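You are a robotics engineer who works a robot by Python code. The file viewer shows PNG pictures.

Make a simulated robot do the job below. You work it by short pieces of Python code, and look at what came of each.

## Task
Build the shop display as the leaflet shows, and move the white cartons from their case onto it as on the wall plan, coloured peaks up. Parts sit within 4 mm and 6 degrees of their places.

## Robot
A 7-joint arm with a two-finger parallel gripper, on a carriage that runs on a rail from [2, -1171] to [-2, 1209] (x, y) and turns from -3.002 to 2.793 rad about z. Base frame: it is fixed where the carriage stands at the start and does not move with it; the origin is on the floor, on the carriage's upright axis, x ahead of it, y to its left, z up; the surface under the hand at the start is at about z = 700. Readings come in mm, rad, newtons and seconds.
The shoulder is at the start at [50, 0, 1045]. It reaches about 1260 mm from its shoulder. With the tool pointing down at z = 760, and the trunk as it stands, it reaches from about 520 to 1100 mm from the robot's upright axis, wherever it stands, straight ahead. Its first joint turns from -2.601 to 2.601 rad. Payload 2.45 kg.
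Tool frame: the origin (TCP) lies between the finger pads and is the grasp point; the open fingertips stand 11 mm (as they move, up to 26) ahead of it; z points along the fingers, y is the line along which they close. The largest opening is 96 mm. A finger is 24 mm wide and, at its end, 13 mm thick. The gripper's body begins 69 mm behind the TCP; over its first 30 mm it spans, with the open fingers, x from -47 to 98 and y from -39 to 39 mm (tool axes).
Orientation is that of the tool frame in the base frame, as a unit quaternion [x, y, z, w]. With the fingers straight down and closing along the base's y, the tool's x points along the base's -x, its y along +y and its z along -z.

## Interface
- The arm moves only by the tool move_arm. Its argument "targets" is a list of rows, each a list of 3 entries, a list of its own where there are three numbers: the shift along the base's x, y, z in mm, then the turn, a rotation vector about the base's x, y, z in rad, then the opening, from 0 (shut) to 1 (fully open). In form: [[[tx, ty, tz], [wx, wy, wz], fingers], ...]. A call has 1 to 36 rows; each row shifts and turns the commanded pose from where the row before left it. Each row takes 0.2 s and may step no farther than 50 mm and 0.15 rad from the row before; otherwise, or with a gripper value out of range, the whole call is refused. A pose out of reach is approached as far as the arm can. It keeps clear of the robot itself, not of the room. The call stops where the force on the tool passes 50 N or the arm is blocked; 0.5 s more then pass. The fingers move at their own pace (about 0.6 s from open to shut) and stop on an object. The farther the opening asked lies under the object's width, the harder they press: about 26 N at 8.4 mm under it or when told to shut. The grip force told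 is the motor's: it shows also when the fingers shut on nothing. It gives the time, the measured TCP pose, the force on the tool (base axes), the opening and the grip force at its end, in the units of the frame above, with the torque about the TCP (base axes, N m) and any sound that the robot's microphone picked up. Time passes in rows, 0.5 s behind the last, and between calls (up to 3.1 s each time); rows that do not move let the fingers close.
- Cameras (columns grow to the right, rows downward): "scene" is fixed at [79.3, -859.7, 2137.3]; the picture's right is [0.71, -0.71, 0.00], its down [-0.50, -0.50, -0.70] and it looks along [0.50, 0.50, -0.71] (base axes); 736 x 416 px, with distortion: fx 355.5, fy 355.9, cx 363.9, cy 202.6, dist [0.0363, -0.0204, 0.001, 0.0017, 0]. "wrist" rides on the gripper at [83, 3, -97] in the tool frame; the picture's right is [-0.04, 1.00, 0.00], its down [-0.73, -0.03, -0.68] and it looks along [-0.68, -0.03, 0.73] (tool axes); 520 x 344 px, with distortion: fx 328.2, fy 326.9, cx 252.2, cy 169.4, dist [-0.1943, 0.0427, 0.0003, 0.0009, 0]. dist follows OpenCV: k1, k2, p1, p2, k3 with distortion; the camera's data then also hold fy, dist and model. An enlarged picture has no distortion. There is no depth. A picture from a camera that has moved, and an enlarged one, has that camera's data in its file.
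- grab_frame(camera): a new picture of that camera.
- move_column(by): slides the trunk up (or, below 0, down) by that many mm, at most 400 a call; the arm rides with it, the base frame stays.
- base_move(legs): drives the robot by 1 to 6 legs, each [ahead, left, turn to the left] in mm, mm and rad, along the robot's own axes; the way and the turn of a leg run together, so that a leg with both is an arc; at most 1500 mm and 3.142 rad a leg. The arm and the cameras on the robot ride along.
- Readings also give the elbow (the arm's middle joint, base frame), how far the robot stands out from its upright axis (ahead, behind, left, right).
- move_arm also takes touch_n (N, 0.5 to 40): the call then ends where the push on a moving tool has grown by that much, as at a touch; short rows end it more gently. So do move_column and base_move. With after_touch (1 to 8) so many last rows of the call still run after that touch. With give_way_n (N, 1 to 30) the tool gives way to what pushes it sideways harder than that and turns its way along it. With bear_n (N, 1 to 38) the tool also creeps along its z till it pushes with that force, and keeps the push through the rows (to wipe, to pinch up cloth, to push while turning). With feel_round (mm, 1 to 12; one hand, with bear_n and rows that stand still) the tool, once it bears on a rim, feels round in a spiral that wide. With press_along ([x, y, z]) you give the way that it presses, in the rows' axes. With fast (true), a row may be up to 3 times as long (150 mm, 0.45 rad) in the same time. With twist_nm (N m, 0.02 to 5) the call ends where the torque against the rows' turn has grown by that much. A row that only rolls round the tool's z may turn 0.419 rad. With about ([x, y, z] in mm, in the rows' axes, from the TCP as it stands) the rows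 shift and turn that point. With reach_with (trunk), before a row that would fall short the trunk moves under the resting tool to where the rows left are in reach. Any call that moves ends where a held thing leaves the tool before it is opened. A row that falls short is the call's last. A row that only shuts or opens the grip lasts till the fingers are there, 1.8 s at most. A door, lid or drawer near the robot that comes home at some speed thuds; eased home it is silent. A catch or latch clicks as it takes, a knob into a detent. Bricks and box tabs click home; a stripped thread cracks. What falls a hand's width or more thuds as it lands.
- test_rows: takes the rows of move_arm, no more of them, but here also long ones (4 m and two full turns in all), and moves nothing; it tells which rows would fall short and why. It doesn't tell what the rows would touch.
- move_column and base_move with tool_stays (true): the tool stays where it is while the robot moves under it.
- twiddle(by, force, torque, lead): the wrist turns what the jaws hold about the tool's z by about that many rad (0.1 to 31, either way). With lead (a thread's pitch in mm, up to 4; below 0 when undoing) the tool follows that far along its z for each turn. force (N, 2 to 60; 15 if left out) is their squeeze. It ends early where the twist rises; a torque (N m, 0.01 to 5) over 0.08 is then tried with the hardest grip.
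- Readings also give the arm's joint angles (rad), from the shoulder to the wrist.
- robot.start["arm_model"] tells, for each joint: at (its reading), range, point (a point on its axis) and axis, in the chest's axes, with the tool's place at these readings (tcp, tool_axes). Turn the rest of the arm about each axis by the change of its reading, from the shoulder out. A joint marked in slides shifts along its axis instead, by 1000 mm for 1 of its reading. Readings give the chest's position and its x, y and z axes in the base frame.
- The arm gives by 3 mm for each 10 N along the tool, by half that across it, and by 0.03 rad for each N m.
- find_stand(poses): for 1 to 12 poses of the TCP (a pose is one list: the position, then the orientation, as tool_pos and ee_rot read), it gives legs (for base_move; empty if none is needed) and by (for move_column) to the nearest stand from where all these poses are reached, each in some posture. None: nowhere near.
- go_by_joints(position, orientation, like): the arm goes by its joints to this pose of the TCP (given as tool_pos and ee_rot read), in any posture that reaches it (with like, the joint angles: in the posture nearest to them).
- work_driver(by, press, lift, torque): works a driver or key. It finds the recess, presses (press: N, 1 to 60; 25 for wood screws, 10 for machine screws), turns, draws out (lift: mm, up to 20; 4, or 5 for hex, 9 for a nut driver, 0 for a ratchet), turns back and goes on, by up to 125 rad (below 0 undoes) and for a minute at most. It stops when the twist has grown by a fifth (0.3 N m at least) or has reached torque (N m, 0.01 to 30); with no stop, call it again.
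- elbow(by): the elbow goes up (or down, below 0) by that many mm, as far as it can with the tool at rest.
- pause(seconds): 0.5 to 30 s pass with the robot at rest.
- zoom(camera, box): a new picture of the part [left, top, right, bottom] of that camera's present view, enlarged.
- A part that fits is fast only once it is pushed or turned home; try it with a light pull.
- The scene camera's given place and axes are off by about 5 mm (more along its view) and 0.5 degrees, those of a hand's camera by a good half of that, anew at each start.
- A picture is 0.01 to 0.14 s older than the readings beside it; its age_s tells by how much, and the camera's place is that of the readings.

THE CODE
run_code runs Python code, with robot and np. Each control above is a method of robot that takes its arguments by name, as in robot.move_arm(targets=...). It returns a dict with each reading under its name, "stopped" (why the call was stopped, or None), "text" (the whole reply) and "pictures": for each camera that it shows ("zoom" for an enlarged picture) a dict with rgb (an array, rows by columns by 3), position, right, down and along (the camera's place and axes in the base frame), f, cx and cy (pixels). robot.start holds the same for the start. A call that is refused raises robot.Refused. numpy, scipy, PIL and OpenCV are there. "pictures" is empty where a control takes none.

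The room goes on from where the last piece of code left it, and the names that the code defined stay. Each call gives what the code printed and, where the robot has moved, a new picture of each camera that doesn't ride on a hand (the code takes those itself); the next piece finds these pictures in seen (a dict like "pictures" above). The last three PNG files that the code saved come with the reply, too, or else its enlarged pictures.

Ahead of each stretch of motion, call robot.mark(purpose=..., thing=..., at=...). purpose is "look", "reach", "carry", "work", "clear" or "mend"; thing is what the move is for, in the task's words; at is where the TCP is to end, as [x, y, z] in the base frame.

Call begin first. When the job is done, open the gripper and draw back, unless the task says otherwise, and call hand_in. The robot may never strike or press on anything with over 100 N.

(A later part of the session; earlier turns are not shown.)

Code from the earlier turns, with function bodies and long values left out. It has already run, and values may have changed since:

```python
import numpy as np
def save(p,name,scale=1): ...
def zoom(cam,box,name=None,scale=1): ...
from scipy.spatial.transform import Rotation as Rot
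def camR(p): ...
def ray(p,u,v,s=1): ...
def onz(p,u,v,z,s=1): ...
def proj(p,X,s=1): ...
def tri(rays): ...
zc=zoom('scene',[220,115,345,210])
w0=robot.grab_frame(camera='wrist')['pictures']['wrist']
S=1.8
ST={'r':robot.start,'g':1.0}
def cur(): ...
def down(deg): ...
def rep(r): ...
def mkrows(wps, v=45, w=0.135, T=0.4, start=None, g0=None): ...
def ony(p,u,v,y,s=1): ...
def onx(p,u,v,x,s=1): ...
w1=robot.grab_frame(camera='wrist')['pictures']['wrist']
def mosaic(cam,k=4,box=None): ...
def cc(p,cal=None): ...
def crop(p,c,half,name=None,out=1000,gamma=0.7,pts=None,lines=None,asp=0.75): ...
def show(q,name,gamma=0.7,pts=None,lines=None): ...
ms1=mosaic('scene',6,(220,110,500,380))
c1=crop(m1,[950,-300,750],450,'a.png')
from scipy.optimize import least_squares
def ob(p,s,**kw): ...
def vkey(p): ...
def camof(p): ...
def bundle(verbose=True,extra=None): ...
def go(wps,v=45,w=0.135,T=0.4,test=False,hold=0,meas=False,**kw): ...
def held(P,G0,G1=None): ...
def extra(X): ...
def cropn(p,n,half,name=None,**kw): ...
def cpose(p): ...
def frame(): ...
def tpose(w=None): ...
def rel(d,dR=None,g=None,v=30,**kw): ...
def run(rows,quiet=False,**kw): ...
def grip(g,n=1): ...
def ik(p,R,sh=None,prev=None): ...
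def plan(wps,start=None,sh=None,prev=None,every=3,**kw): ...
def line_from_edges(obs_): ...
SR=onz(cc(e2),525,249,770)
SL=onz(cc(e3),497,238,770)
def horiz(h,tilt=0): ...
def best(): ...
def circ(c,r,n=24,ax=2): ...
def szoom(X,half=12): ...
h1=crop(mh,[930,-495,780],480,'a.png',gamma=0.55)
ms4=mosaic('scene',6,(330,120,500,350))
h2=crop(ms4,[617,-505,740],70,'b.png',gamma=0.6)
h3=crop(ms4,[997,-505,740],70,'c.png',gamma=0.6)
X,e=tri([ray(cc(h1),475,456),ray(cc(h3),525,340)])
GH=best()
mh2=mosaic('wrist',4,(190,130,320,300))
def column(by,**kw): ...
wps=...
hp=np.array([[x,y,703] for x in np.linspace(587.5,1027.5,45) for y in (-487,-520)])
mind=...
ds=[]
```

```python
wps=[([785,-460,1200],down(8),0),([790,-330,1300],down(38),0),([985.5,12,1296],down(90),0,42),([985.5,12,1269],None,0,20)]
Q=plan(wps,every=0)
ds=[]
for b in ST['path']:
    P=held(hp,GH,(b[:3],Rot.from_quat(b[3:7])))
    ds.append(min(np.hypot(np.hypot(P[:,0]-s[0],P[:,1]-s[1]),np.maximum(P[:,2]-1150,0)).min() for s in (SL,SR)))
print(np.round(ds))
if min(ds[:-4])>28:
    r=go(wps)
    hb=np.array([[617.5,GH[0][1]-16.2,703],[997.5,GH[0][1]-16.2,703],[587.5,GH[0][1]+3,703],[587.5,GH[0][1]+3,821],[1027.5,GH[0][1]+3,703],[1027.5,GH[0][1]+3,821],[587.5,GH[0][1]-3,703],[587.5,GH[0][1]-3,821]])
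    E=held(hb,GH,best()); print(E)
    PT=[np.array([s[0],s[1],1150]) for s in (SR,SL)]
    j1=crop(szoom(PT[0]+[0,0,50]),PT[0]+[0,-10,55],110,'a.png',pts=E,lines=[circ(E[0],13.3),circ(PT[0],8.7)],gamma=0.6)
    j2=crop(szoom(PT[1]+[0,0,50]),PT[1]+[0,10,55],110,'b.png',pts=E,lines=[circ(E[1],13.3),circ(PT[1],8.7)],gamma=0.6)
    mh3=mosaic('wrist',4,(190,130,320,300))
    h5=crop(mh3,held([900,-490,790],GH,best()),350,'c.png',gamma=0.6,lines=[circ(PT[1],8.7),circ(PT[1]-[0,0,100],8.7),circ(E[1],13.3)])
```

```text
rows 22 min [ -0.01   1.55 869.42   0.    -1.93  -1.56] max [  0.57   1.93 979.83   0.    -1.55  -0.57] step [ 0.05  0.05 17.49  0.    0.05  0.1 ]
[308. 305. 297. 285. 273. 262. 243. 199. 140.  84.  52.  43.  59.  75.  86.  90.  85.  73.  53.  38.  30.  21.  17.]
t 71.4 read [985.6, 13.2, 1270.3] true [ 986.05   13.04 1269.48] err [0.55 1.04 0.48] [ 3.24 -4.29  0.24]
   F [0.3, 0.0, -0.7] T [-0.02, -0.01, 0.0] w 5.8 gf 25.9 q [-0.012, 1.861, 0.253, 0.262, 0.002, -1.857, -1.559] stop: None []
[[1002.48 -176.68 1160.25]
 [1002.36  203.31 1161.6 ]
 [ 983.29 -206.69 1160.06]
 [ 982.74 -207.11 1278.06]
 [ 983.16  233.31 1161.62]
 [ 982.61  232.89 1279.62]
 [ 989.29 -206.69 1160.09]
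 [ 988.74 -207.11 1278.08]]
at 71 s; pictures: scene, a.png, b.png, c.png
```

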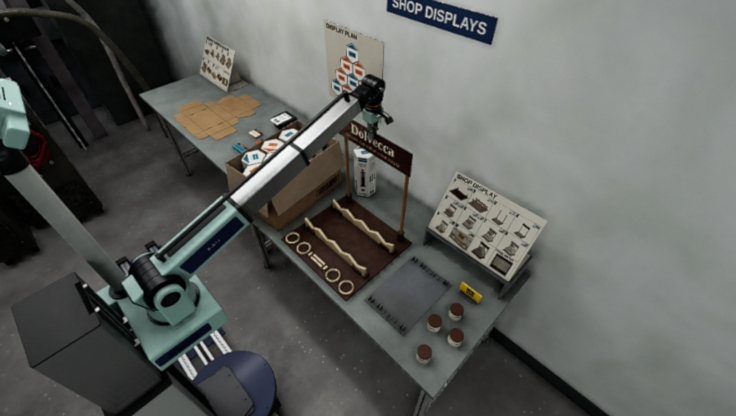

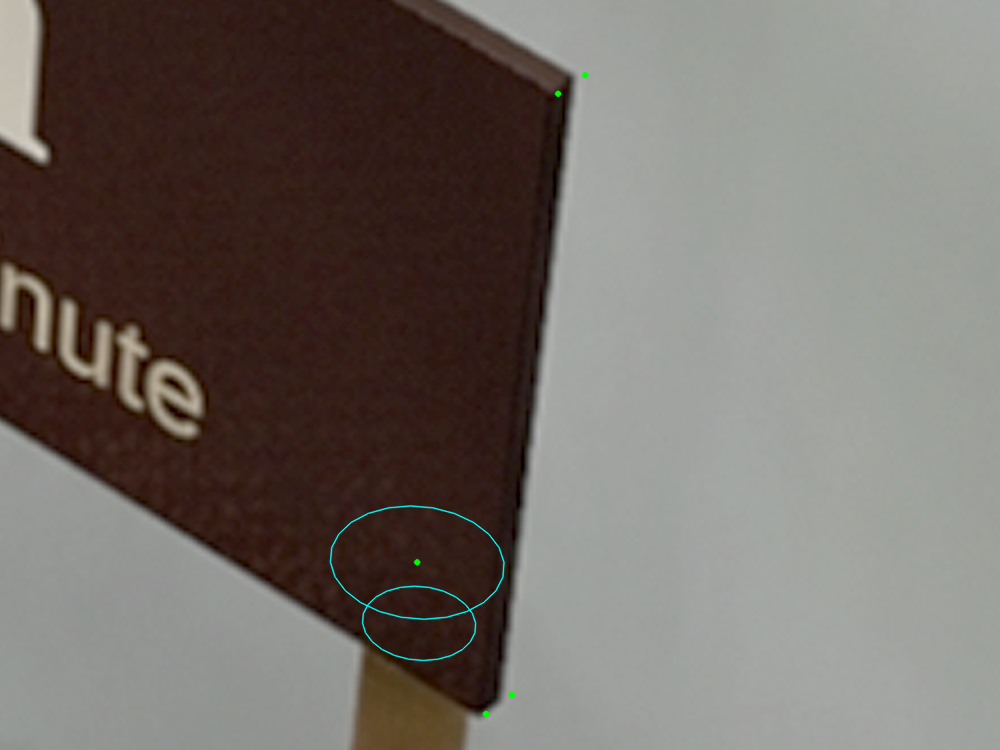

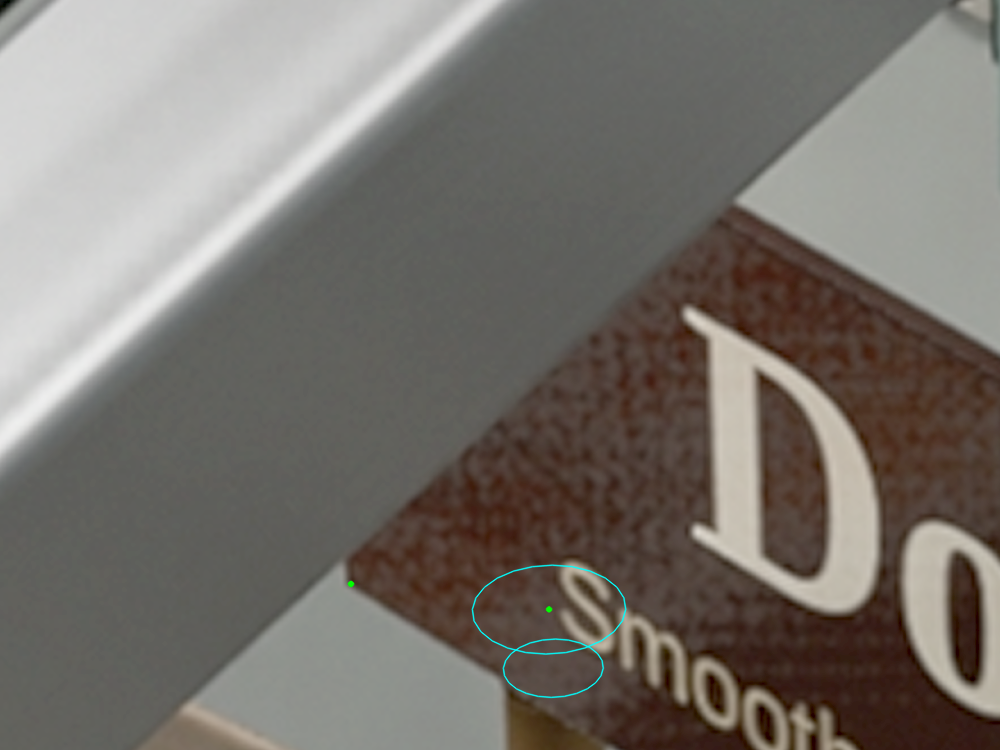

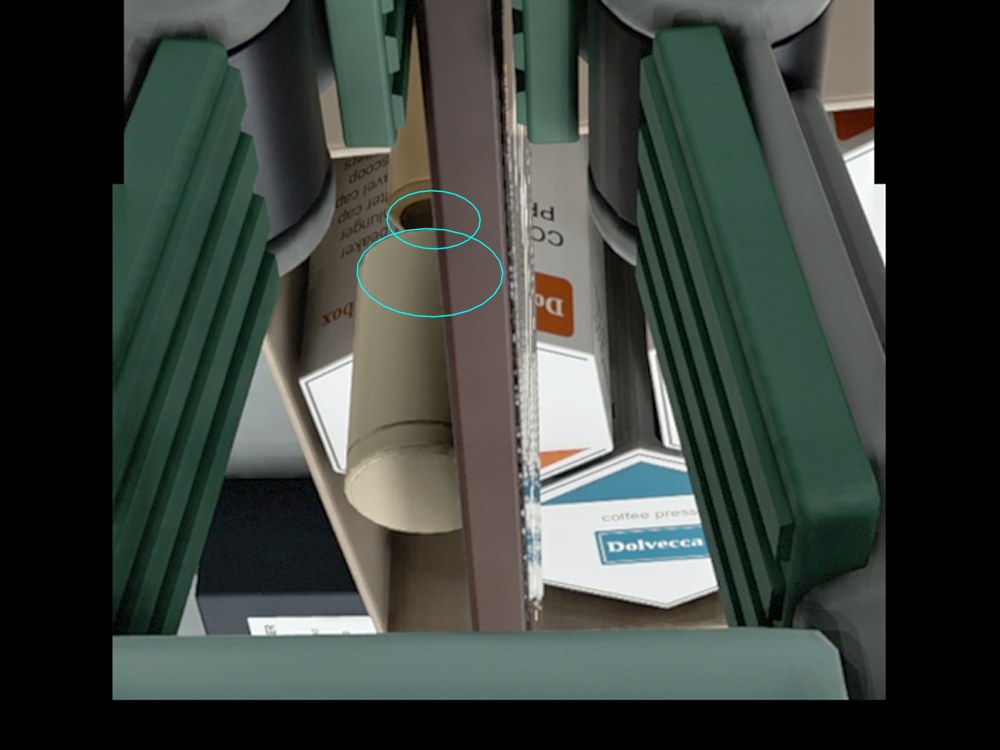

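```python
p,R=ST['cmd']; d=np.array([-0.3,-2.5,0])
robot.mark(purpose='work',thing='header board onto the poles',at=list(map(float,p+d+[0,0,-50])))
r=go([(p+d+[0,0,-5],R,0,6),(p+d+[0,0,-58],R,0,5)],T=0.01,touch_n=7)
E=held(hb,GH,best()); print(E[:2])
j1=crop(szoom(PT[0]+[0,0,20]),PT[0]+[0,-10,20],110,'a.png',pts=E,lines=[circ(E[0],13.3),circ(PT[0],8.7)],gamma=0.6)
mh3=mosaic('wrist',4,(190,130,320,300))
h5=crop(mh3,held([900,-490,790],GH,best()),350,'c.png',gamma=0.6)
```

```text
t 74.5 read [985.6, 9.0, 1220.6] true [ 984.71   10.24 1220.02] err [-0.49  0.74  0.  ] [-1.43 -3.01 -0.25]
   F [-1.2, -0.3, -1.4] T [-0.06, 0.0, -0.02] w 5.8 gf 25.3 q [-0.01, 1.812, 0.248, 0.255, -0.002, -1.806, -1.56] stop: stopped in row 12: the force on the tool changed by as much as was asked; the commanded pose now lies on the row's line, as far along as the tool got []
[[1001.94 -180.22 1111.52]
 [1001.71  199.78 1111.55]]
at 75 s; pictures: scene, a.png, c.png
```

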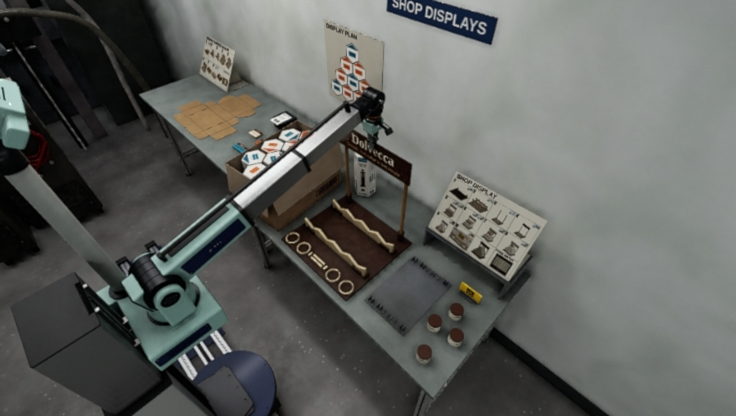

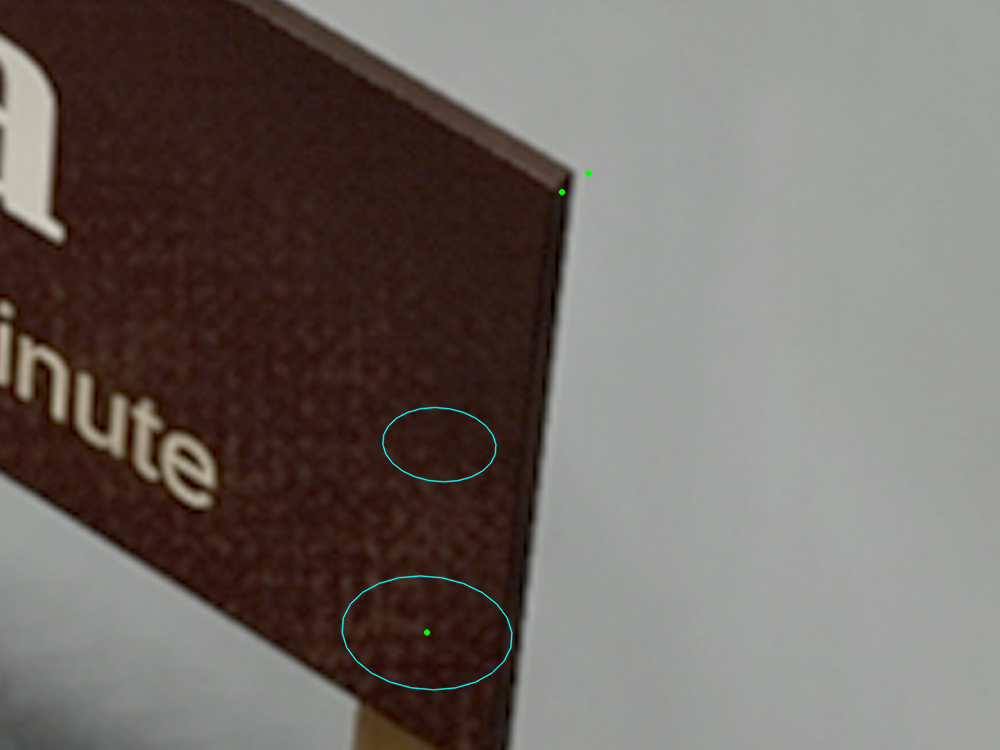

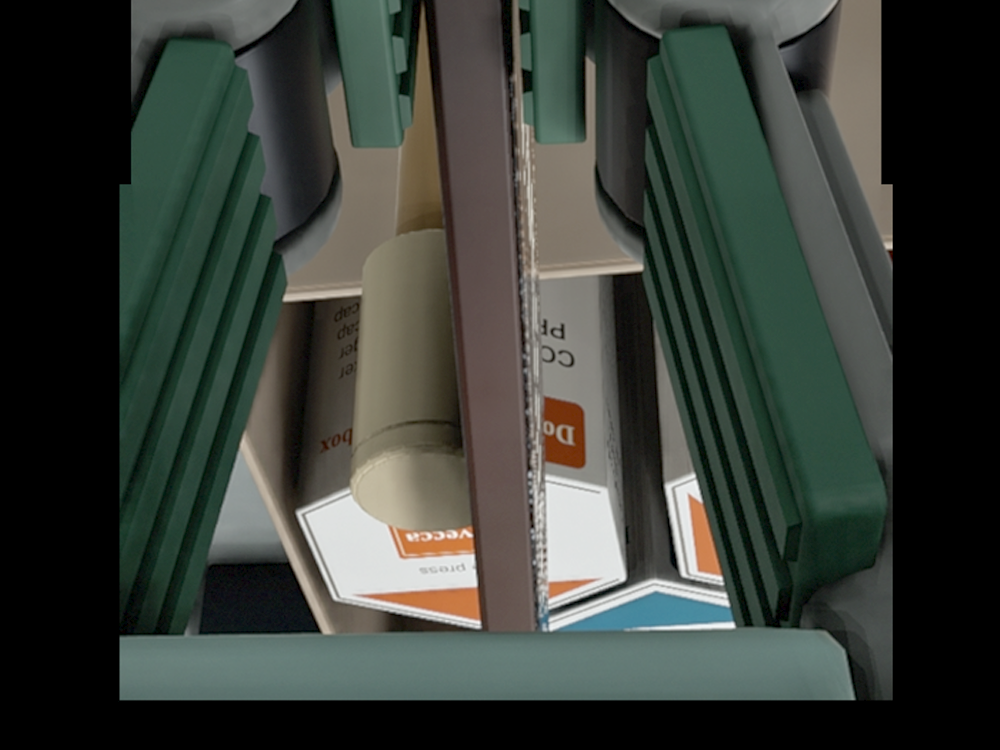

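```python
robot.mark(purpose='clear',thing='header board',at=[985,9.5,1270])
r=grip(0.55)
mk=mosaic('wrist',4,(0,100,520,300))
k1=crop(mk,(mk['rgb'].shape[1]/2,mk['rgb'].shape[0]/2),mk['rgb'].shape[1]/2,'a.png',out=1600,asp=0.45,gamma=0.8)
ms1['cam']='scene'
k2=crop(ms1,[830,500,990],290,'b.png',out=1500,asp=0.68,gamma=0.8)
k3=crop(ms4,[1130,210,850],190,'c.png',out=900,asp=1.2,gamma=0.8)
```

```text
t 76.1 read [986.4, 10.1, 1220.3] true [ 985.11   10.52 1219.54] err [-0.09  1.02 -0.47] [-1.48 -2.74 -0.11]
   F [0.0, -0.3, 0.6] T [0.01, -0.01, -0.06] w 52.1 gf 0.0 q [-0.01, 1.812, 0.248, 0.255, -0.002, -1.806, -1.56] stop: None []
at 76 s; pictures: scene, a.png, b.png, c.png
```

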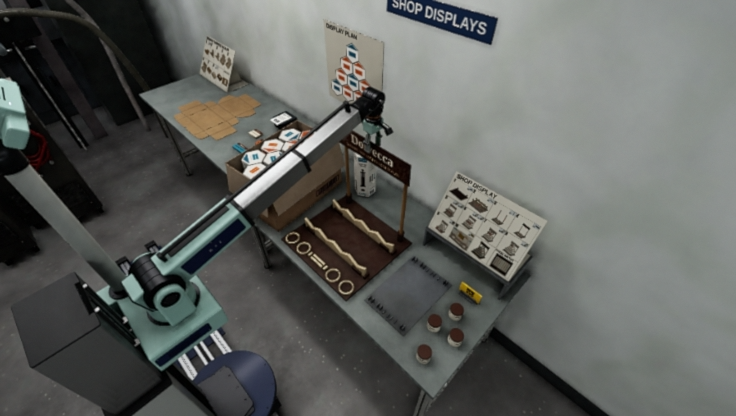

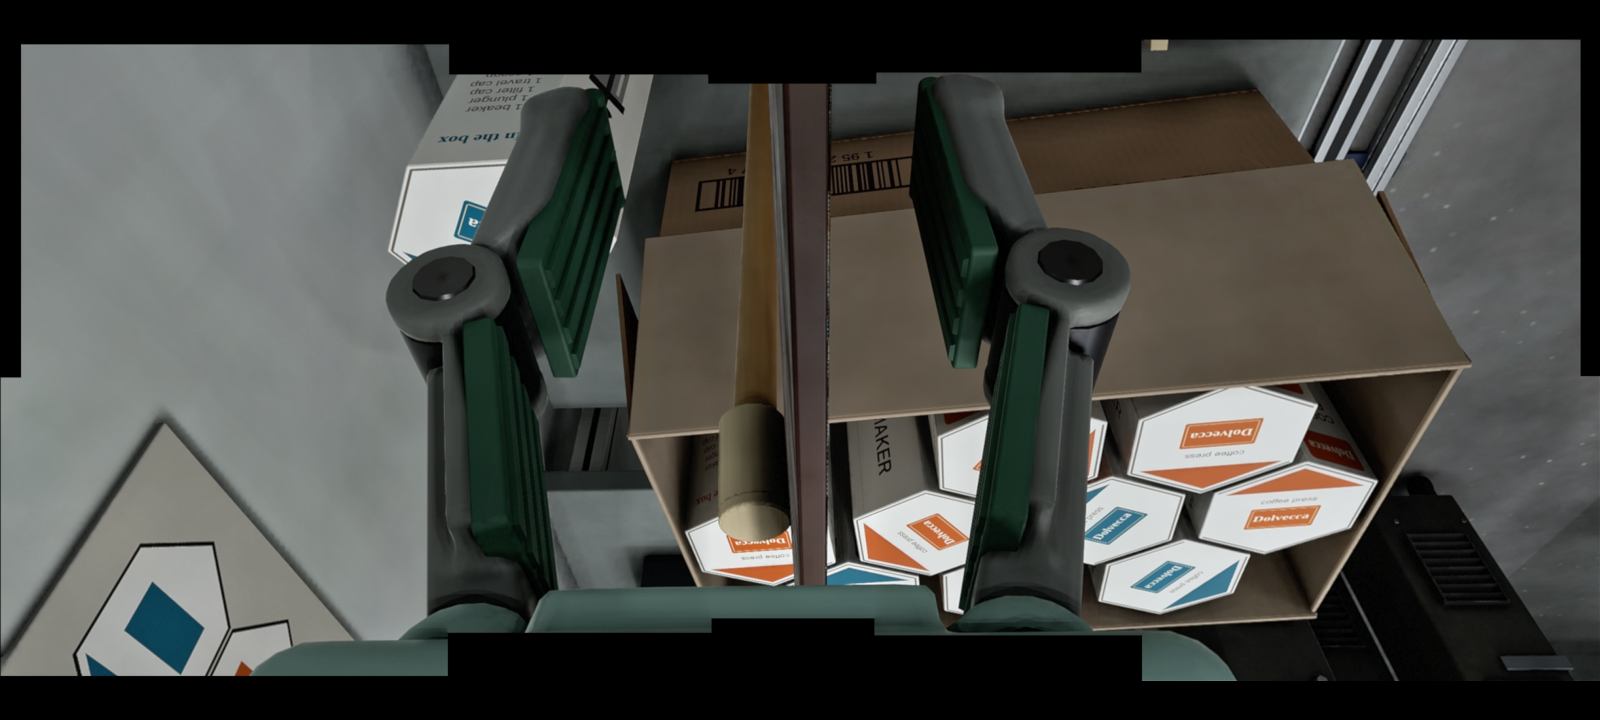

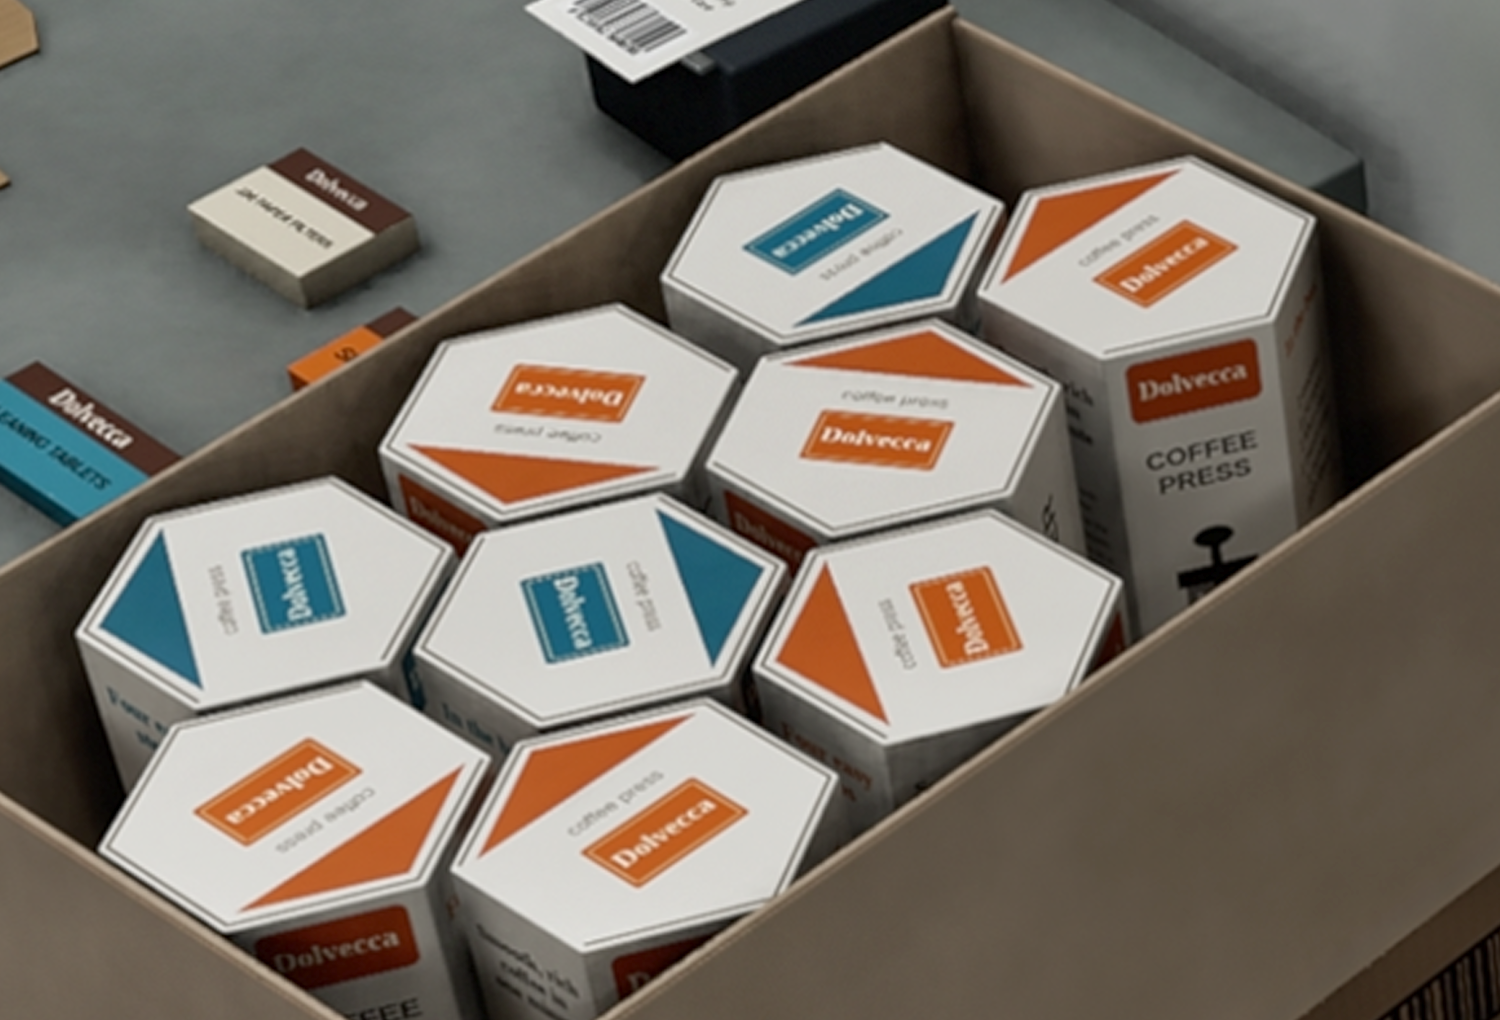

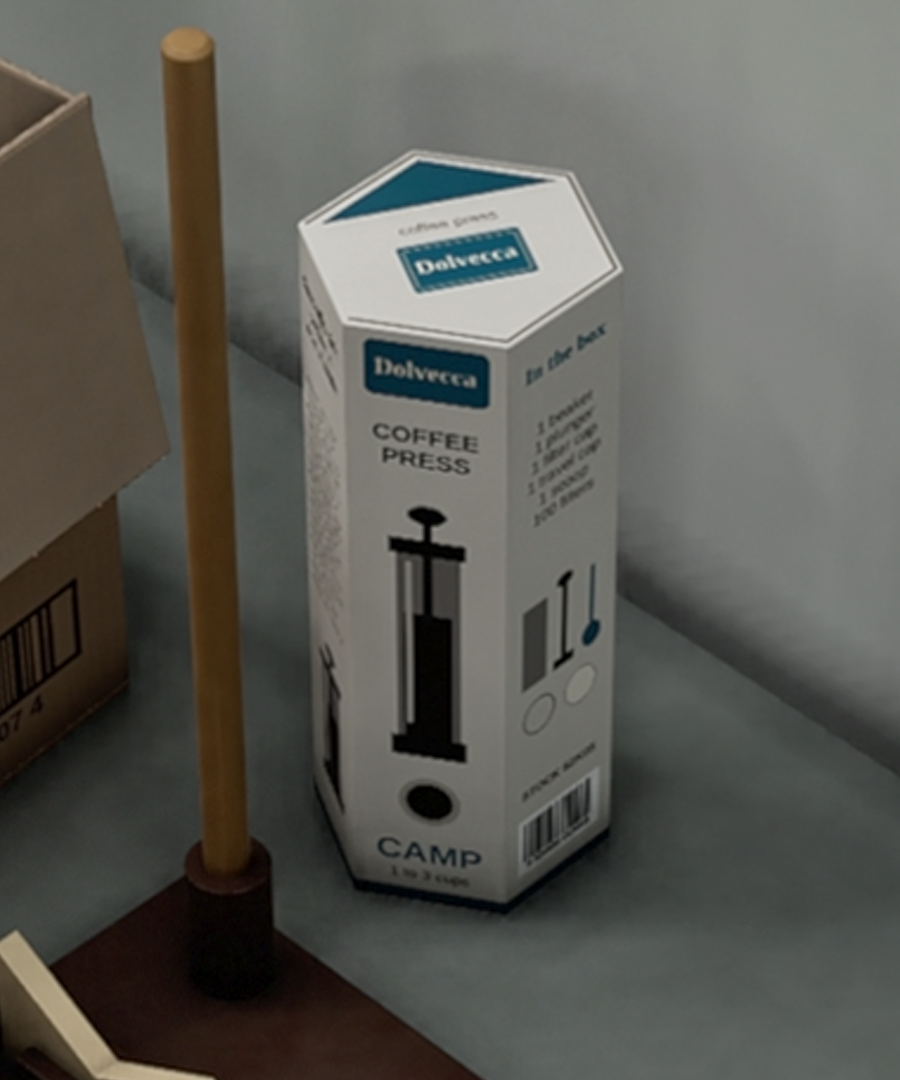

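```python
V=dict(L1=[(153,517),(329,476),(457,552),(384,673),(196,717),(75,632)],
L2=[(444,339),(620,303),(741,369),(683,478),(503,522),(378,447)],
L3=[(718,178),(884,141),(1005,203),(953,308),(778,346),(660,279)],
M1=[(176,723),(362,680),(492,756),(427,882),(226,933),(97,847)],
M2=[(480,534),(662,492),(789,565),(729,686),(536,729),(412,649)],
M3=[(760,358),(937,319),(1061,386),(1012,501),(830,537),(704,462)],
M4=[(1023,189),(1191,156),(1317,215),(1275,322),(1099,360),(977,292)],
R1=[(514,739),(706,696),(840,776),None,(581,952),(450,867)],
R2=[(811,551),(993,508),(1124,580),None,(888,742),(752,664)])
PK=dict(L1=5,L2=4,L3=3,M1=3,M2=2,M3=1,M4=0,R1=0,R2=5)
COL=dict(L1='b',L2='o',L3='b',M1='o',M2='b',M3='o',M4='o',R1='o',R2='o',S='b')
W=dict(R1=[(1205,492),(1126,474),(1141,417),None,(1318,406),(1299,460)],M1=[(1264,554),(1197,537),(1215,492),(1306,461),(1378,480),(1352,529)],L1=[(1156,614),(1097,600),(1104,562),(1183,540),(1249,555),(1233,594)])
for k in W:
    for a,b in zip(V[k],W[k]):
        if a and b: print(k,*tri([ray(cc(k2),*a),ray(cc(k1),*b)]))
print('S',tri([ray(cc(k3),624,269),ray(cc(k1),405,165)]),tri([ray(cc(k3),571,171),ray(cc(k1),387,251)]))
def hexfit(P,idx):
    # clockwise indices
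    def f(x): return np.concatenate([np.array(x[:2])+x[2]*np.array([np.cos(x[3]-i*np.pi/3),np.sin(x[3]-i*np.pi/3)])-p[:2] for p,i in zip(P,idx)])
    c=np.mean(P,0); a0=np.arctan2(P[0][1]-c[1],P[0][0]-c[0])+idx[0]*np.pi/3
    s=least_squares(f,[c[0],c[1],61,a0]); return s.x,np.abs(s.fun).max()
for zt in (994,):
  for k in V:
    idx=[i for i in range(6) if V[k][i]]; P=[onz(cc(k2),*V[k][i],zt) for i in idx]
    x,e=hexfit(P,idx); print(k,COL[k],x[:3],'v0',round(np.degrees(x[3]),1),'peak',round(np.degrees(x[3])-60*PK[k],1),round(e,1))
VS=[(413,149),(571,171),(624,269),(507,349),(342,323),(299,223)]
P=[onz(cc(k3),*v,990) for v in VS]; x,e=hexfit(P,range(6)); print('S',x[:3],np.degrees(x[3]),e)
print([onz(cc(k3),*v,700) for v in [(609,836),(505,912),(354,888)]],P[2:5])
print('rim',tri([ray(cc(zc),541,592,S),ray(cc(k1),1462,366)]),tri([ray(cc(zc),1106,201,S),ray(cc(k1),631,438)]),tri([ray(cc(zc),212,378,S),ray(cc(k1),1314,616)]))
```

```text
R1 [703.4  449.77 992.84] [1.5958880967343059, 1.595888096734425]
R1 [761.6  428.53 990.13] [0.7357069454791848, 0.7357069454790586]
R1 [767.82 364.47 990.85] [0.9455032988527865, 0.945503298853016]
R1 [662.38 355.01 990.59] [0.37265075402937103, 0.37265075402910675]
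R1 [653.98 411.63 993.34] [1.2280886222262393, 1.2280886222262557]
M1 [632.6  536.54 991.71] [0.2187769121807586, 0.21877691218087228]
M1 [688.08 515.43 989.05] [0.6566638723611095, 0.65666387236095]
M1 [695.3  451.32 990.89] [0.6241466743334455, 0.6241466743334055]
M1 [646.83 415.22 990.63] [0.21613986399929738, 0.21613986399943497]
M1 [589.64 439.14 990.61] [0.02062697333623898, 0.020626973336312415]
M1 [582.19 500.74 992.18] [0.1477521912029878, 0.14775219120270922]
L1 [686.24 638.37 990.05] [0.07548223891733395, 0.07548223891765489]
L1 [740.31 615.85 988.97] [0.9062571702274499, 0.906257170227535]
L1 [748.43 551.95 988.3 ] [0.2539411131387133, 0.25394111313885714]
L1 [697.07 517.81 987.86] [1.2858559427510208, 1.2858559427509237]
L1 [641.14 540.46 988.71] [1.2064686398607827, 1.2064686398607236]
L1 [634.65 601.36 991.28] [0.07297232136642595, 0.07297232136633784]
S (array([1163.72,  153.1 ,  993.3 ]), [0.11813615219556468, 0.11813615219593182]) (array([1190.32,  205.61,  995.16]), [0.7023048868628246, 0.7023048868624958])
L1 b [688.58 571.26  62.64] v0 95.7 peak -204.3 3.0
L2 o [815.3  587.    62.22] v0 96.3 peak -143.7 2.0
L3 b [939.57 601.36  62.24] v0 96.2 peak -83.8 1.2
M1 o [637.73 473.19  61.59] v0 96.6 peak -83.4 1.3
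M2 b [762.21 486.81  62.2 ] v0 95.9 peak -24.1 0.9
M3 o [887.16 501.19  62.15] v0 95.8 peak 35.8 2.1
M4 o [1012.99  516.61   62.46] v0 96.4 peak 96.4 1.3
R1 o [710.32 388.09  62.01] v0 96.3 peak 96.3 1.1
R2 o [836.09 402.26  61.39] v0 96.4 peak -203.6 1.3
S [1133.96  208.33   61.79] 61.92173540900851 1.2258829743989281
[array([1169.02,  158.53,  700.  ]), array([1108.08,  157.4 ,  700.  ]), array([1074.8 ,  209.91,  700.  ])] [array([1166.86,  156.17,  990.  ]), array([1103.65,  153.46,  990.  ]), array([1072.16,  206.08,  990.  ])]
rim (array([599.28, 313.95, 995.66]), [0.05813260869599502, 0.05813260869602176]) (array([1088.42,  361.52, 1001.41]), [0.9208362242978871, 0.9208362242979823]) (array([562.24, 628.89, 997.37]), [0.3856692316815217, 0.38566923168169487])
at 76 s; pictures: none, as the robot has not moved
```

```python
CART={}
for k in V:
    idx=[i for i in range(6) if V[k][i]]; P=[onz(cc(k2),*V[k][i],991) for i in idx]
    x,e=hexfit(P,idx); CART[k]=dict(c=x[:2],peak=(np.degrees(x[3])-60*PK[k]+180)%360-180,col=COL[k])
print(CART)
def u(a): a=np.radians(a); return np.array([np.cos(a),np.sin(a),0])
Sc=np.array([1134,208.5,900]); hS=31.9
robot.mark(purpose='reach',thing='lone blue carton',at=list(map(float,Sc-44*u(hS))))
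p,R=ST['cmd']
wps=[(p+[0,0,60],None,0.55,35),([850,10,1275],horiz(70,75),0.7),([840,20,1050],horiz(40,25),0.9),(Sc-260*u(hS)+[0,0,25],horiz(hS),1.0),(Sc-110*u(hS),None,1.0,40)]
Q=plan(wps,every=2)
t=go(wps,test=True)
```

```text
{'L1': {'c': array([690.18, 575.03]), 'peak': np.float64(155.6930290487179), 'col': 'b'}, 'L2': {'c': array([817.23, 590.81]), 'peak': np.float64(-143.69265386294882), 'col': 'o'}, 'L3': {'c': array([941.84, 605.21]), 'peak': np.float64(-83.75362544777204), 'col': 'b'}, 'M1': {'c': array([639.2 , 476.69]), 'peak': np.float64(-83.35855842649114), 'col': 'o'}, 'M2': {'c': array([764.  , 490.35]), 'peak': np.float64(-24.127889111703666), 'col': 'b'}, 'M3': {'c': array([889.28, 504.78]), 'peak': np.float64(35.75975171665817), 'col': 'o'}, 'M4': {'c': array([1015.45,  520.23]), 'peak': np.float64(96.3811353616839), 'col': 'o'}, 'R1': {'c': array([711.98, 391.38]), 'peak': np.float64(96.27679810101989), 'col': 'o'}, 'R2': {'c': array([838.08, 405.58]), 'peak': np.float64(156.4237109886938), 'col': 'o'}}
[ 985.   10. 1220.] [ -0.01   1.81 963.73   0.    -1.81  -1.56]
[ 985.   10. 1254.] [ -0.01   1.85 971.65   0.    -1.85  -1.56]
[ 934.   10. 1278.] [  0.01   1.89 925.26   0.1   -1.86  -1.42]
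[ 861.   10. 1269.] [  0.05   1.9  836.97   0.26  -1.81  -1.22]
[ 847.   13. 1217.] [  0.1    1.83 774.15   0.43  -1.6   -1.14]
[ 845.   15. 1158.] [  0.13   1.73 720.17   0.61  -1.34  -1.13]
[ 842.   18. 1098.] [  0.16   1.6  676.14   0.83  -1.09  -1.19]
[ 850.   27. 1036.] [  0.15   1.44 658.92   1.17  -0.84  -1.41]
[890.  55. 965.] [  0.1    1.26 699.66   1.72  -0.7   -1.89]
[942.  89. 919.] [  0.04   1.19 765.38   2.08  -0.69  -2.2 ]
[1007.  130.  907.] [ -0.02   1.2  830.64   2.12  -0.64  -2.22]
[1041.  150.  900.] [ -0.04   1.21 864.53   2.13  -0.62  -2.23]
[1041.  150.  900.] [ -0.04   1.21 864.53   2.13  -0.62  -2.23]
rows 22 min [ -0.04   1.19 658.92   0.    -1.86  -2.23] max [  0.16   1.9  971.65   2.13  -0.62  -1.12] step [ 0.03  0.09 45.64  0.3   0.13  0.27]
22 rows
every row is in reach
at 76 s; pictures: scene
```

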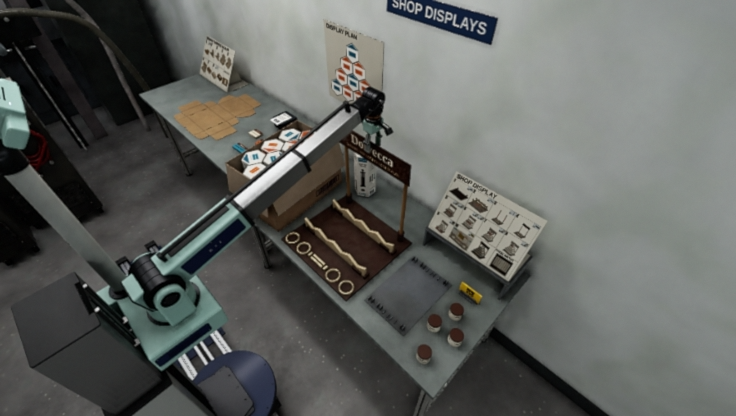

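```python
def intool(p,uv,x,s=1):
    o,d=ray(cc(p),*uv,s); tp,tR=tpose(p); o=tR.inv().apply(o-tp); d=tR.inv().apply(d); return o+d*(x-o[0])/d[0]
print('pins 96',intool(w0,(112,407),14,2),intool(w0,(883,390),14,2),'outer',intool(w0,(76,420),13,2),intool(w0,(929,402),13,2))
print('pins 44',intool(w1,(283,342),14,2),intool(w1,(702,332),14,2),'outer',intool(w1,(242,355),13,2),intool(w1,(747,340),13,2))
print('pad 96 tip',intool(w0,(258,246),11,2),intool(w0,(735,228),11,2),'pad base',intool(w0,(190,400),12,2),intool(w0,(810,385),12,2))
print('pad 96 far tip',intool(w0,(289,322),-11,2),intool(w0,(713,313),-11,2),'far base',intool(w0,(228,472),-12,2),intool(w0,(778,463),-12,2))
print('44: tip',intool(c1,(226,46),11),intool(c1,(682,30),11),'base',intool(c1,(140,335),12),intool(c1,(752,318),12),'far tip',intool(c1,(262,243),-11),intool(c1,(666,232),-11),'farbase',intool(c1,(195,530),-12),intool(c1,(728,518),-12))
print('tip outer',intool(c1,(93,80),10),intool(c1,(820,60),10))
print('hub',intool(w0,(240,605),14,2),intool(w0,(735,603),14,2),'link',intool(w0,(205,600),12,2),intool(w0,(770,598),12,2))
hq=crop(szoom([985,10,1290]),[985,10,1290],110,'a.png',gamma=0.7)
```

```text
pins 96 [ 14.   -60.22 -33.27] [ 14.    60.63 -33.54] outer [ 13.   -66.87 -35.22] [ 13.   68.2 -35.6]
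pins 44 [ 14.   -34.15 -18.96] [ 14.    34.85 -19.34] outer [ 13.   -41.28 -20.81] [ 13.    42.32 -20.48]
pad 96 tip [ 11.   -49.58  14.68] [11.   50.22 15.49] pad base [ 12.   -47.97 -30.01] [ 12.    50.28 -30.04]
pad 96 far tip [-11.   -48.55  15.18] [-11.    48.85  14.07] far base [-12.   -50.9  -26.87] [-12.    52.11 -27.36]
44: tip [ 11.   -22.37  30.01] [11.   23.17 30.08] base [ 12.   -23.09 -14.31] [ 12.    23.93 -14.34] far tip [-11.   -21.42  26.02] [-11.    22.27  25.82] farbase [-12.   -23.09 -13.6 ] [-12.    24.06 -13.69]
tip outer [ 10.   -35.26  26.1 ] [10.   36.09 25.28]
hub [ 14.   -28.52 -65.2 ] [ 14.    29.41 -65.45] link [ 12.   -34.34 -63.93] [ 12.    34.45 -64.27]
at 76 s; pictures: a.png
```

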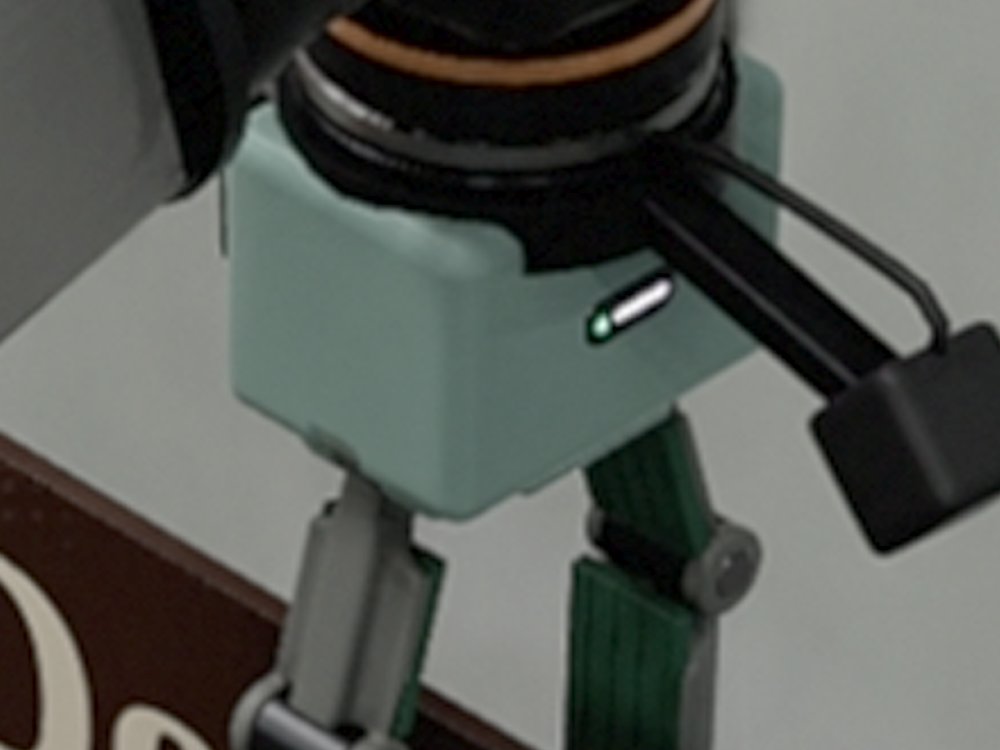

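```python
wps=[(p+[0,0,62],None,0.55,35),([850,10,1280],horiz(70,75),0.5),([840,20,1050],horiz(40,25),0.5),(Sc-270*u(hS)+[0,0,25],horiz(hS),0.5),(Sc-165*u(hS),None,0.5,40)]
r=go(wps)
ms_=mosaic('wrist',3,(40,0,480,300))
def hexpts(c,peak,z,s=62): return np.array([np.r_[c[:2],z]+s*u(peak+60*i) for i in range(7)])
H=hexpts(Sc,61.9,990); Hb=hexpts(Sc,61.9,700)
n1=crop(ms_,Sc-50*u(hS)+[0,0,30],560,'a.png',gamma=0.8,lines=[H]+[[H[i],Hb[i]] for i in (1,2,3,4)]+[[[SL[0],SL[1],770],[SL[0],SL[1],1150]]])
hq=crop(szoom([985,10,1170]),[985,10,1170],330,'b.png',gamma=0.7,pts=[[982.5,y,z] for y in(-208.3,231.7) for z in(1110,1228)])
```

```text
t 80.8 read [993.7, 121.3, 899.1] true [993.76 122.38 898.19] err [-0.16  1.07 -1.81] [-0.34 -2.44  3.25]
   F [0.5, 0.4, 0.6] T [-0.02, 0.02, 0.0] w 47.8 gf 0.2 q [-0.009, 1.185, 0.176, 0.183, 2.122, -0.66, -2.234] stop: None []
at 81 s; pictures: scene, a.png, b.png
```

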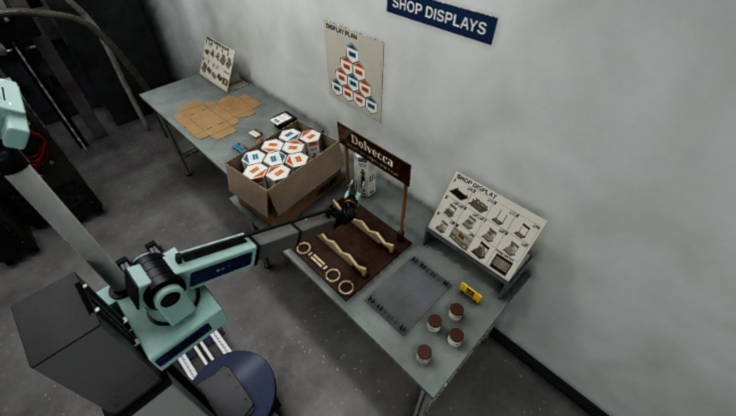

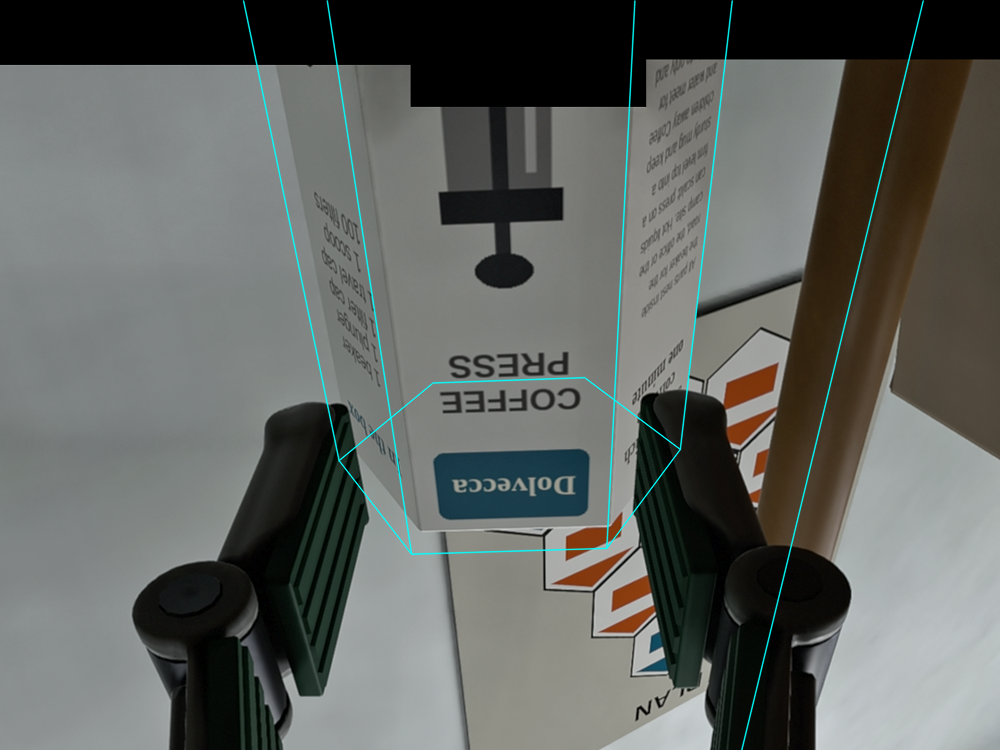

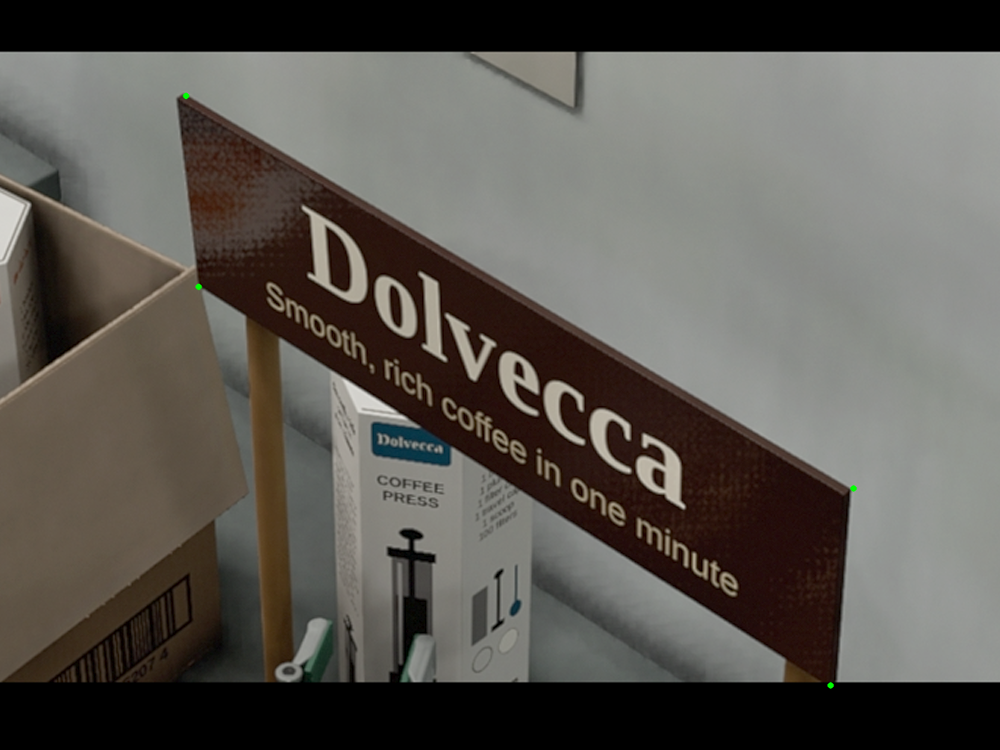

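```python
A,e1_=tri([ray(cc(k3),507,349),ray(cc(n1),420,531)]);B,e2_=tri([ray(cc(k3),342,323),ray(cc(n1),611,526)]); print(A,e1_,B,e2_,np.linalg.norm(A-B))
for zt in (984,986,988):
    P=[onz(cc(k3),*v,zt) for v in VS]; x,e=hexfit(P,range(6)); print('S',zt,x[:3],np.degrees(x[3]),e)
P=[onz(cc(k3),*v,986) for v in VS]; x,e=hexfit(P,range(6))
H=hexpts(x,np.degrees(x[3]),986,x[2]); Hb=hexpts(x,np.degrees(x[3]),700,x[2])
n1=crop(ms_,Sc-50*u(hS)+[0,0,30],560,'a.png',gamma=0.6,lines=[H]+[[H[i],Hb[i]] for i in (1,2,3,4,5)])
```

```text
[1107.99  158.59  984.92] [0.6176037370345306, 0.6176037370344767] [1075.88  210.54  985.49] [0.3149061873786519, 0.3149061873786901] 61.07370875801735
S 984 [1139.49  213.93   62.12] 61.92173540238468 1.232312230703883
S 986 [1137.65  212.06   62.01] 61.92173542245741 1.2301691577026759
S 988 [1135.8  210.2   61.9] 61.92173538782131 1.2280260571926647
at 81 s; pictures: a.png
```

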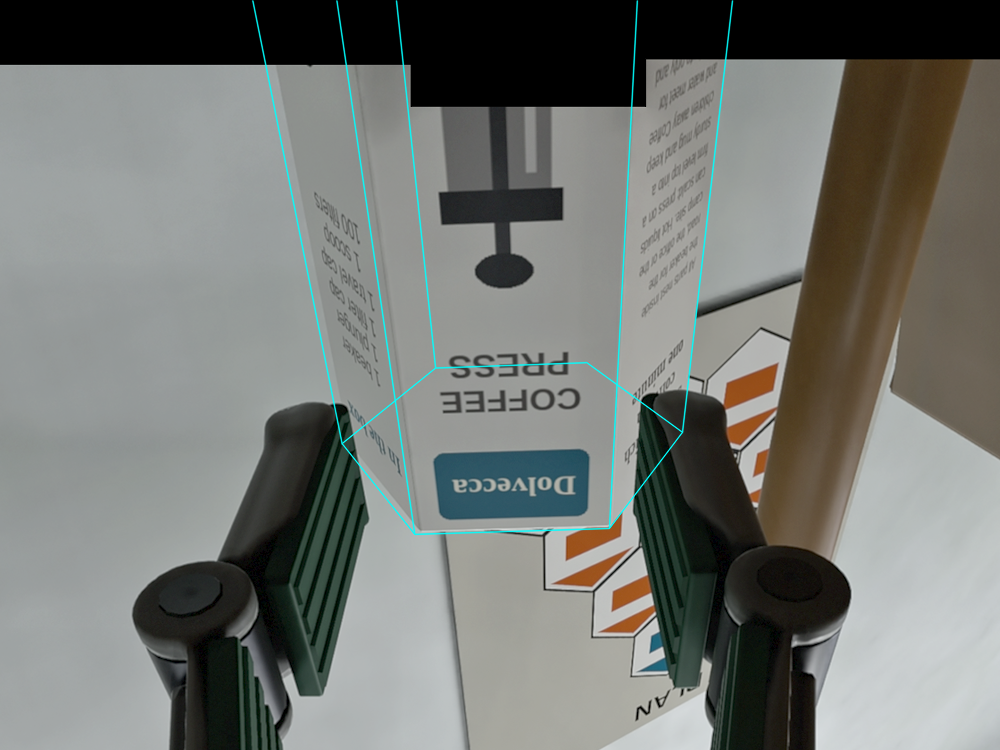

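```python
Fc=np.r_[(A+B)[:2]/2,900]; uu=u(hS)
r=go([(Fc-43.5*uu,None,0.5,30),(Fc-17.5*uu,None,0.75,11),(Fc+2*uu,None,1.0,11),(Fc+6*uu,None,1.0,11)],T=0.2)
o1=mosaic('wrist',3,(40,40,480,300))
n2=crop(o1,Fc+[0,0,10],600,'a.png',gamma=0.6)
r=grip(80/96,2)
o2=mosaic('wrist',3,(40,40,480,300))
n3=crop(o2,Fc+[0,0,10],600,'b.png',gamma=0.6)
```

```text
t 83.0 read [1096.9, 187.2, 900.4] true [1095.19  187.38  898.67] err [-1.84 -0.35 -1.33] [-1.49 -1.97  4.68]
   F [-0.1, -0.4, 1.0] T [0.02, 0.0, 0.03] w 95.9 gf 0.1 q [-0.084, 1.229, 0.227, 0.232, 2.147, -0.578, -2.234] stop: None []
t 84.0 read [1097.3, 187.0, 900.6] true [1095.6   187.15  898.86] err [-1.43 -0.59 -1.14] [-0.75 -1.84  3.8 ]
   F [1.0, -1.3, 0.6] T [0.03, 0.03, -0.01] w 83.7 gf 9.5 q [-0.084, 1.229, 0.227, 0.234, 2.149, -0.578, -2.234] stop: None []
at 84 s; pictures: scene, a.png, b.png
```

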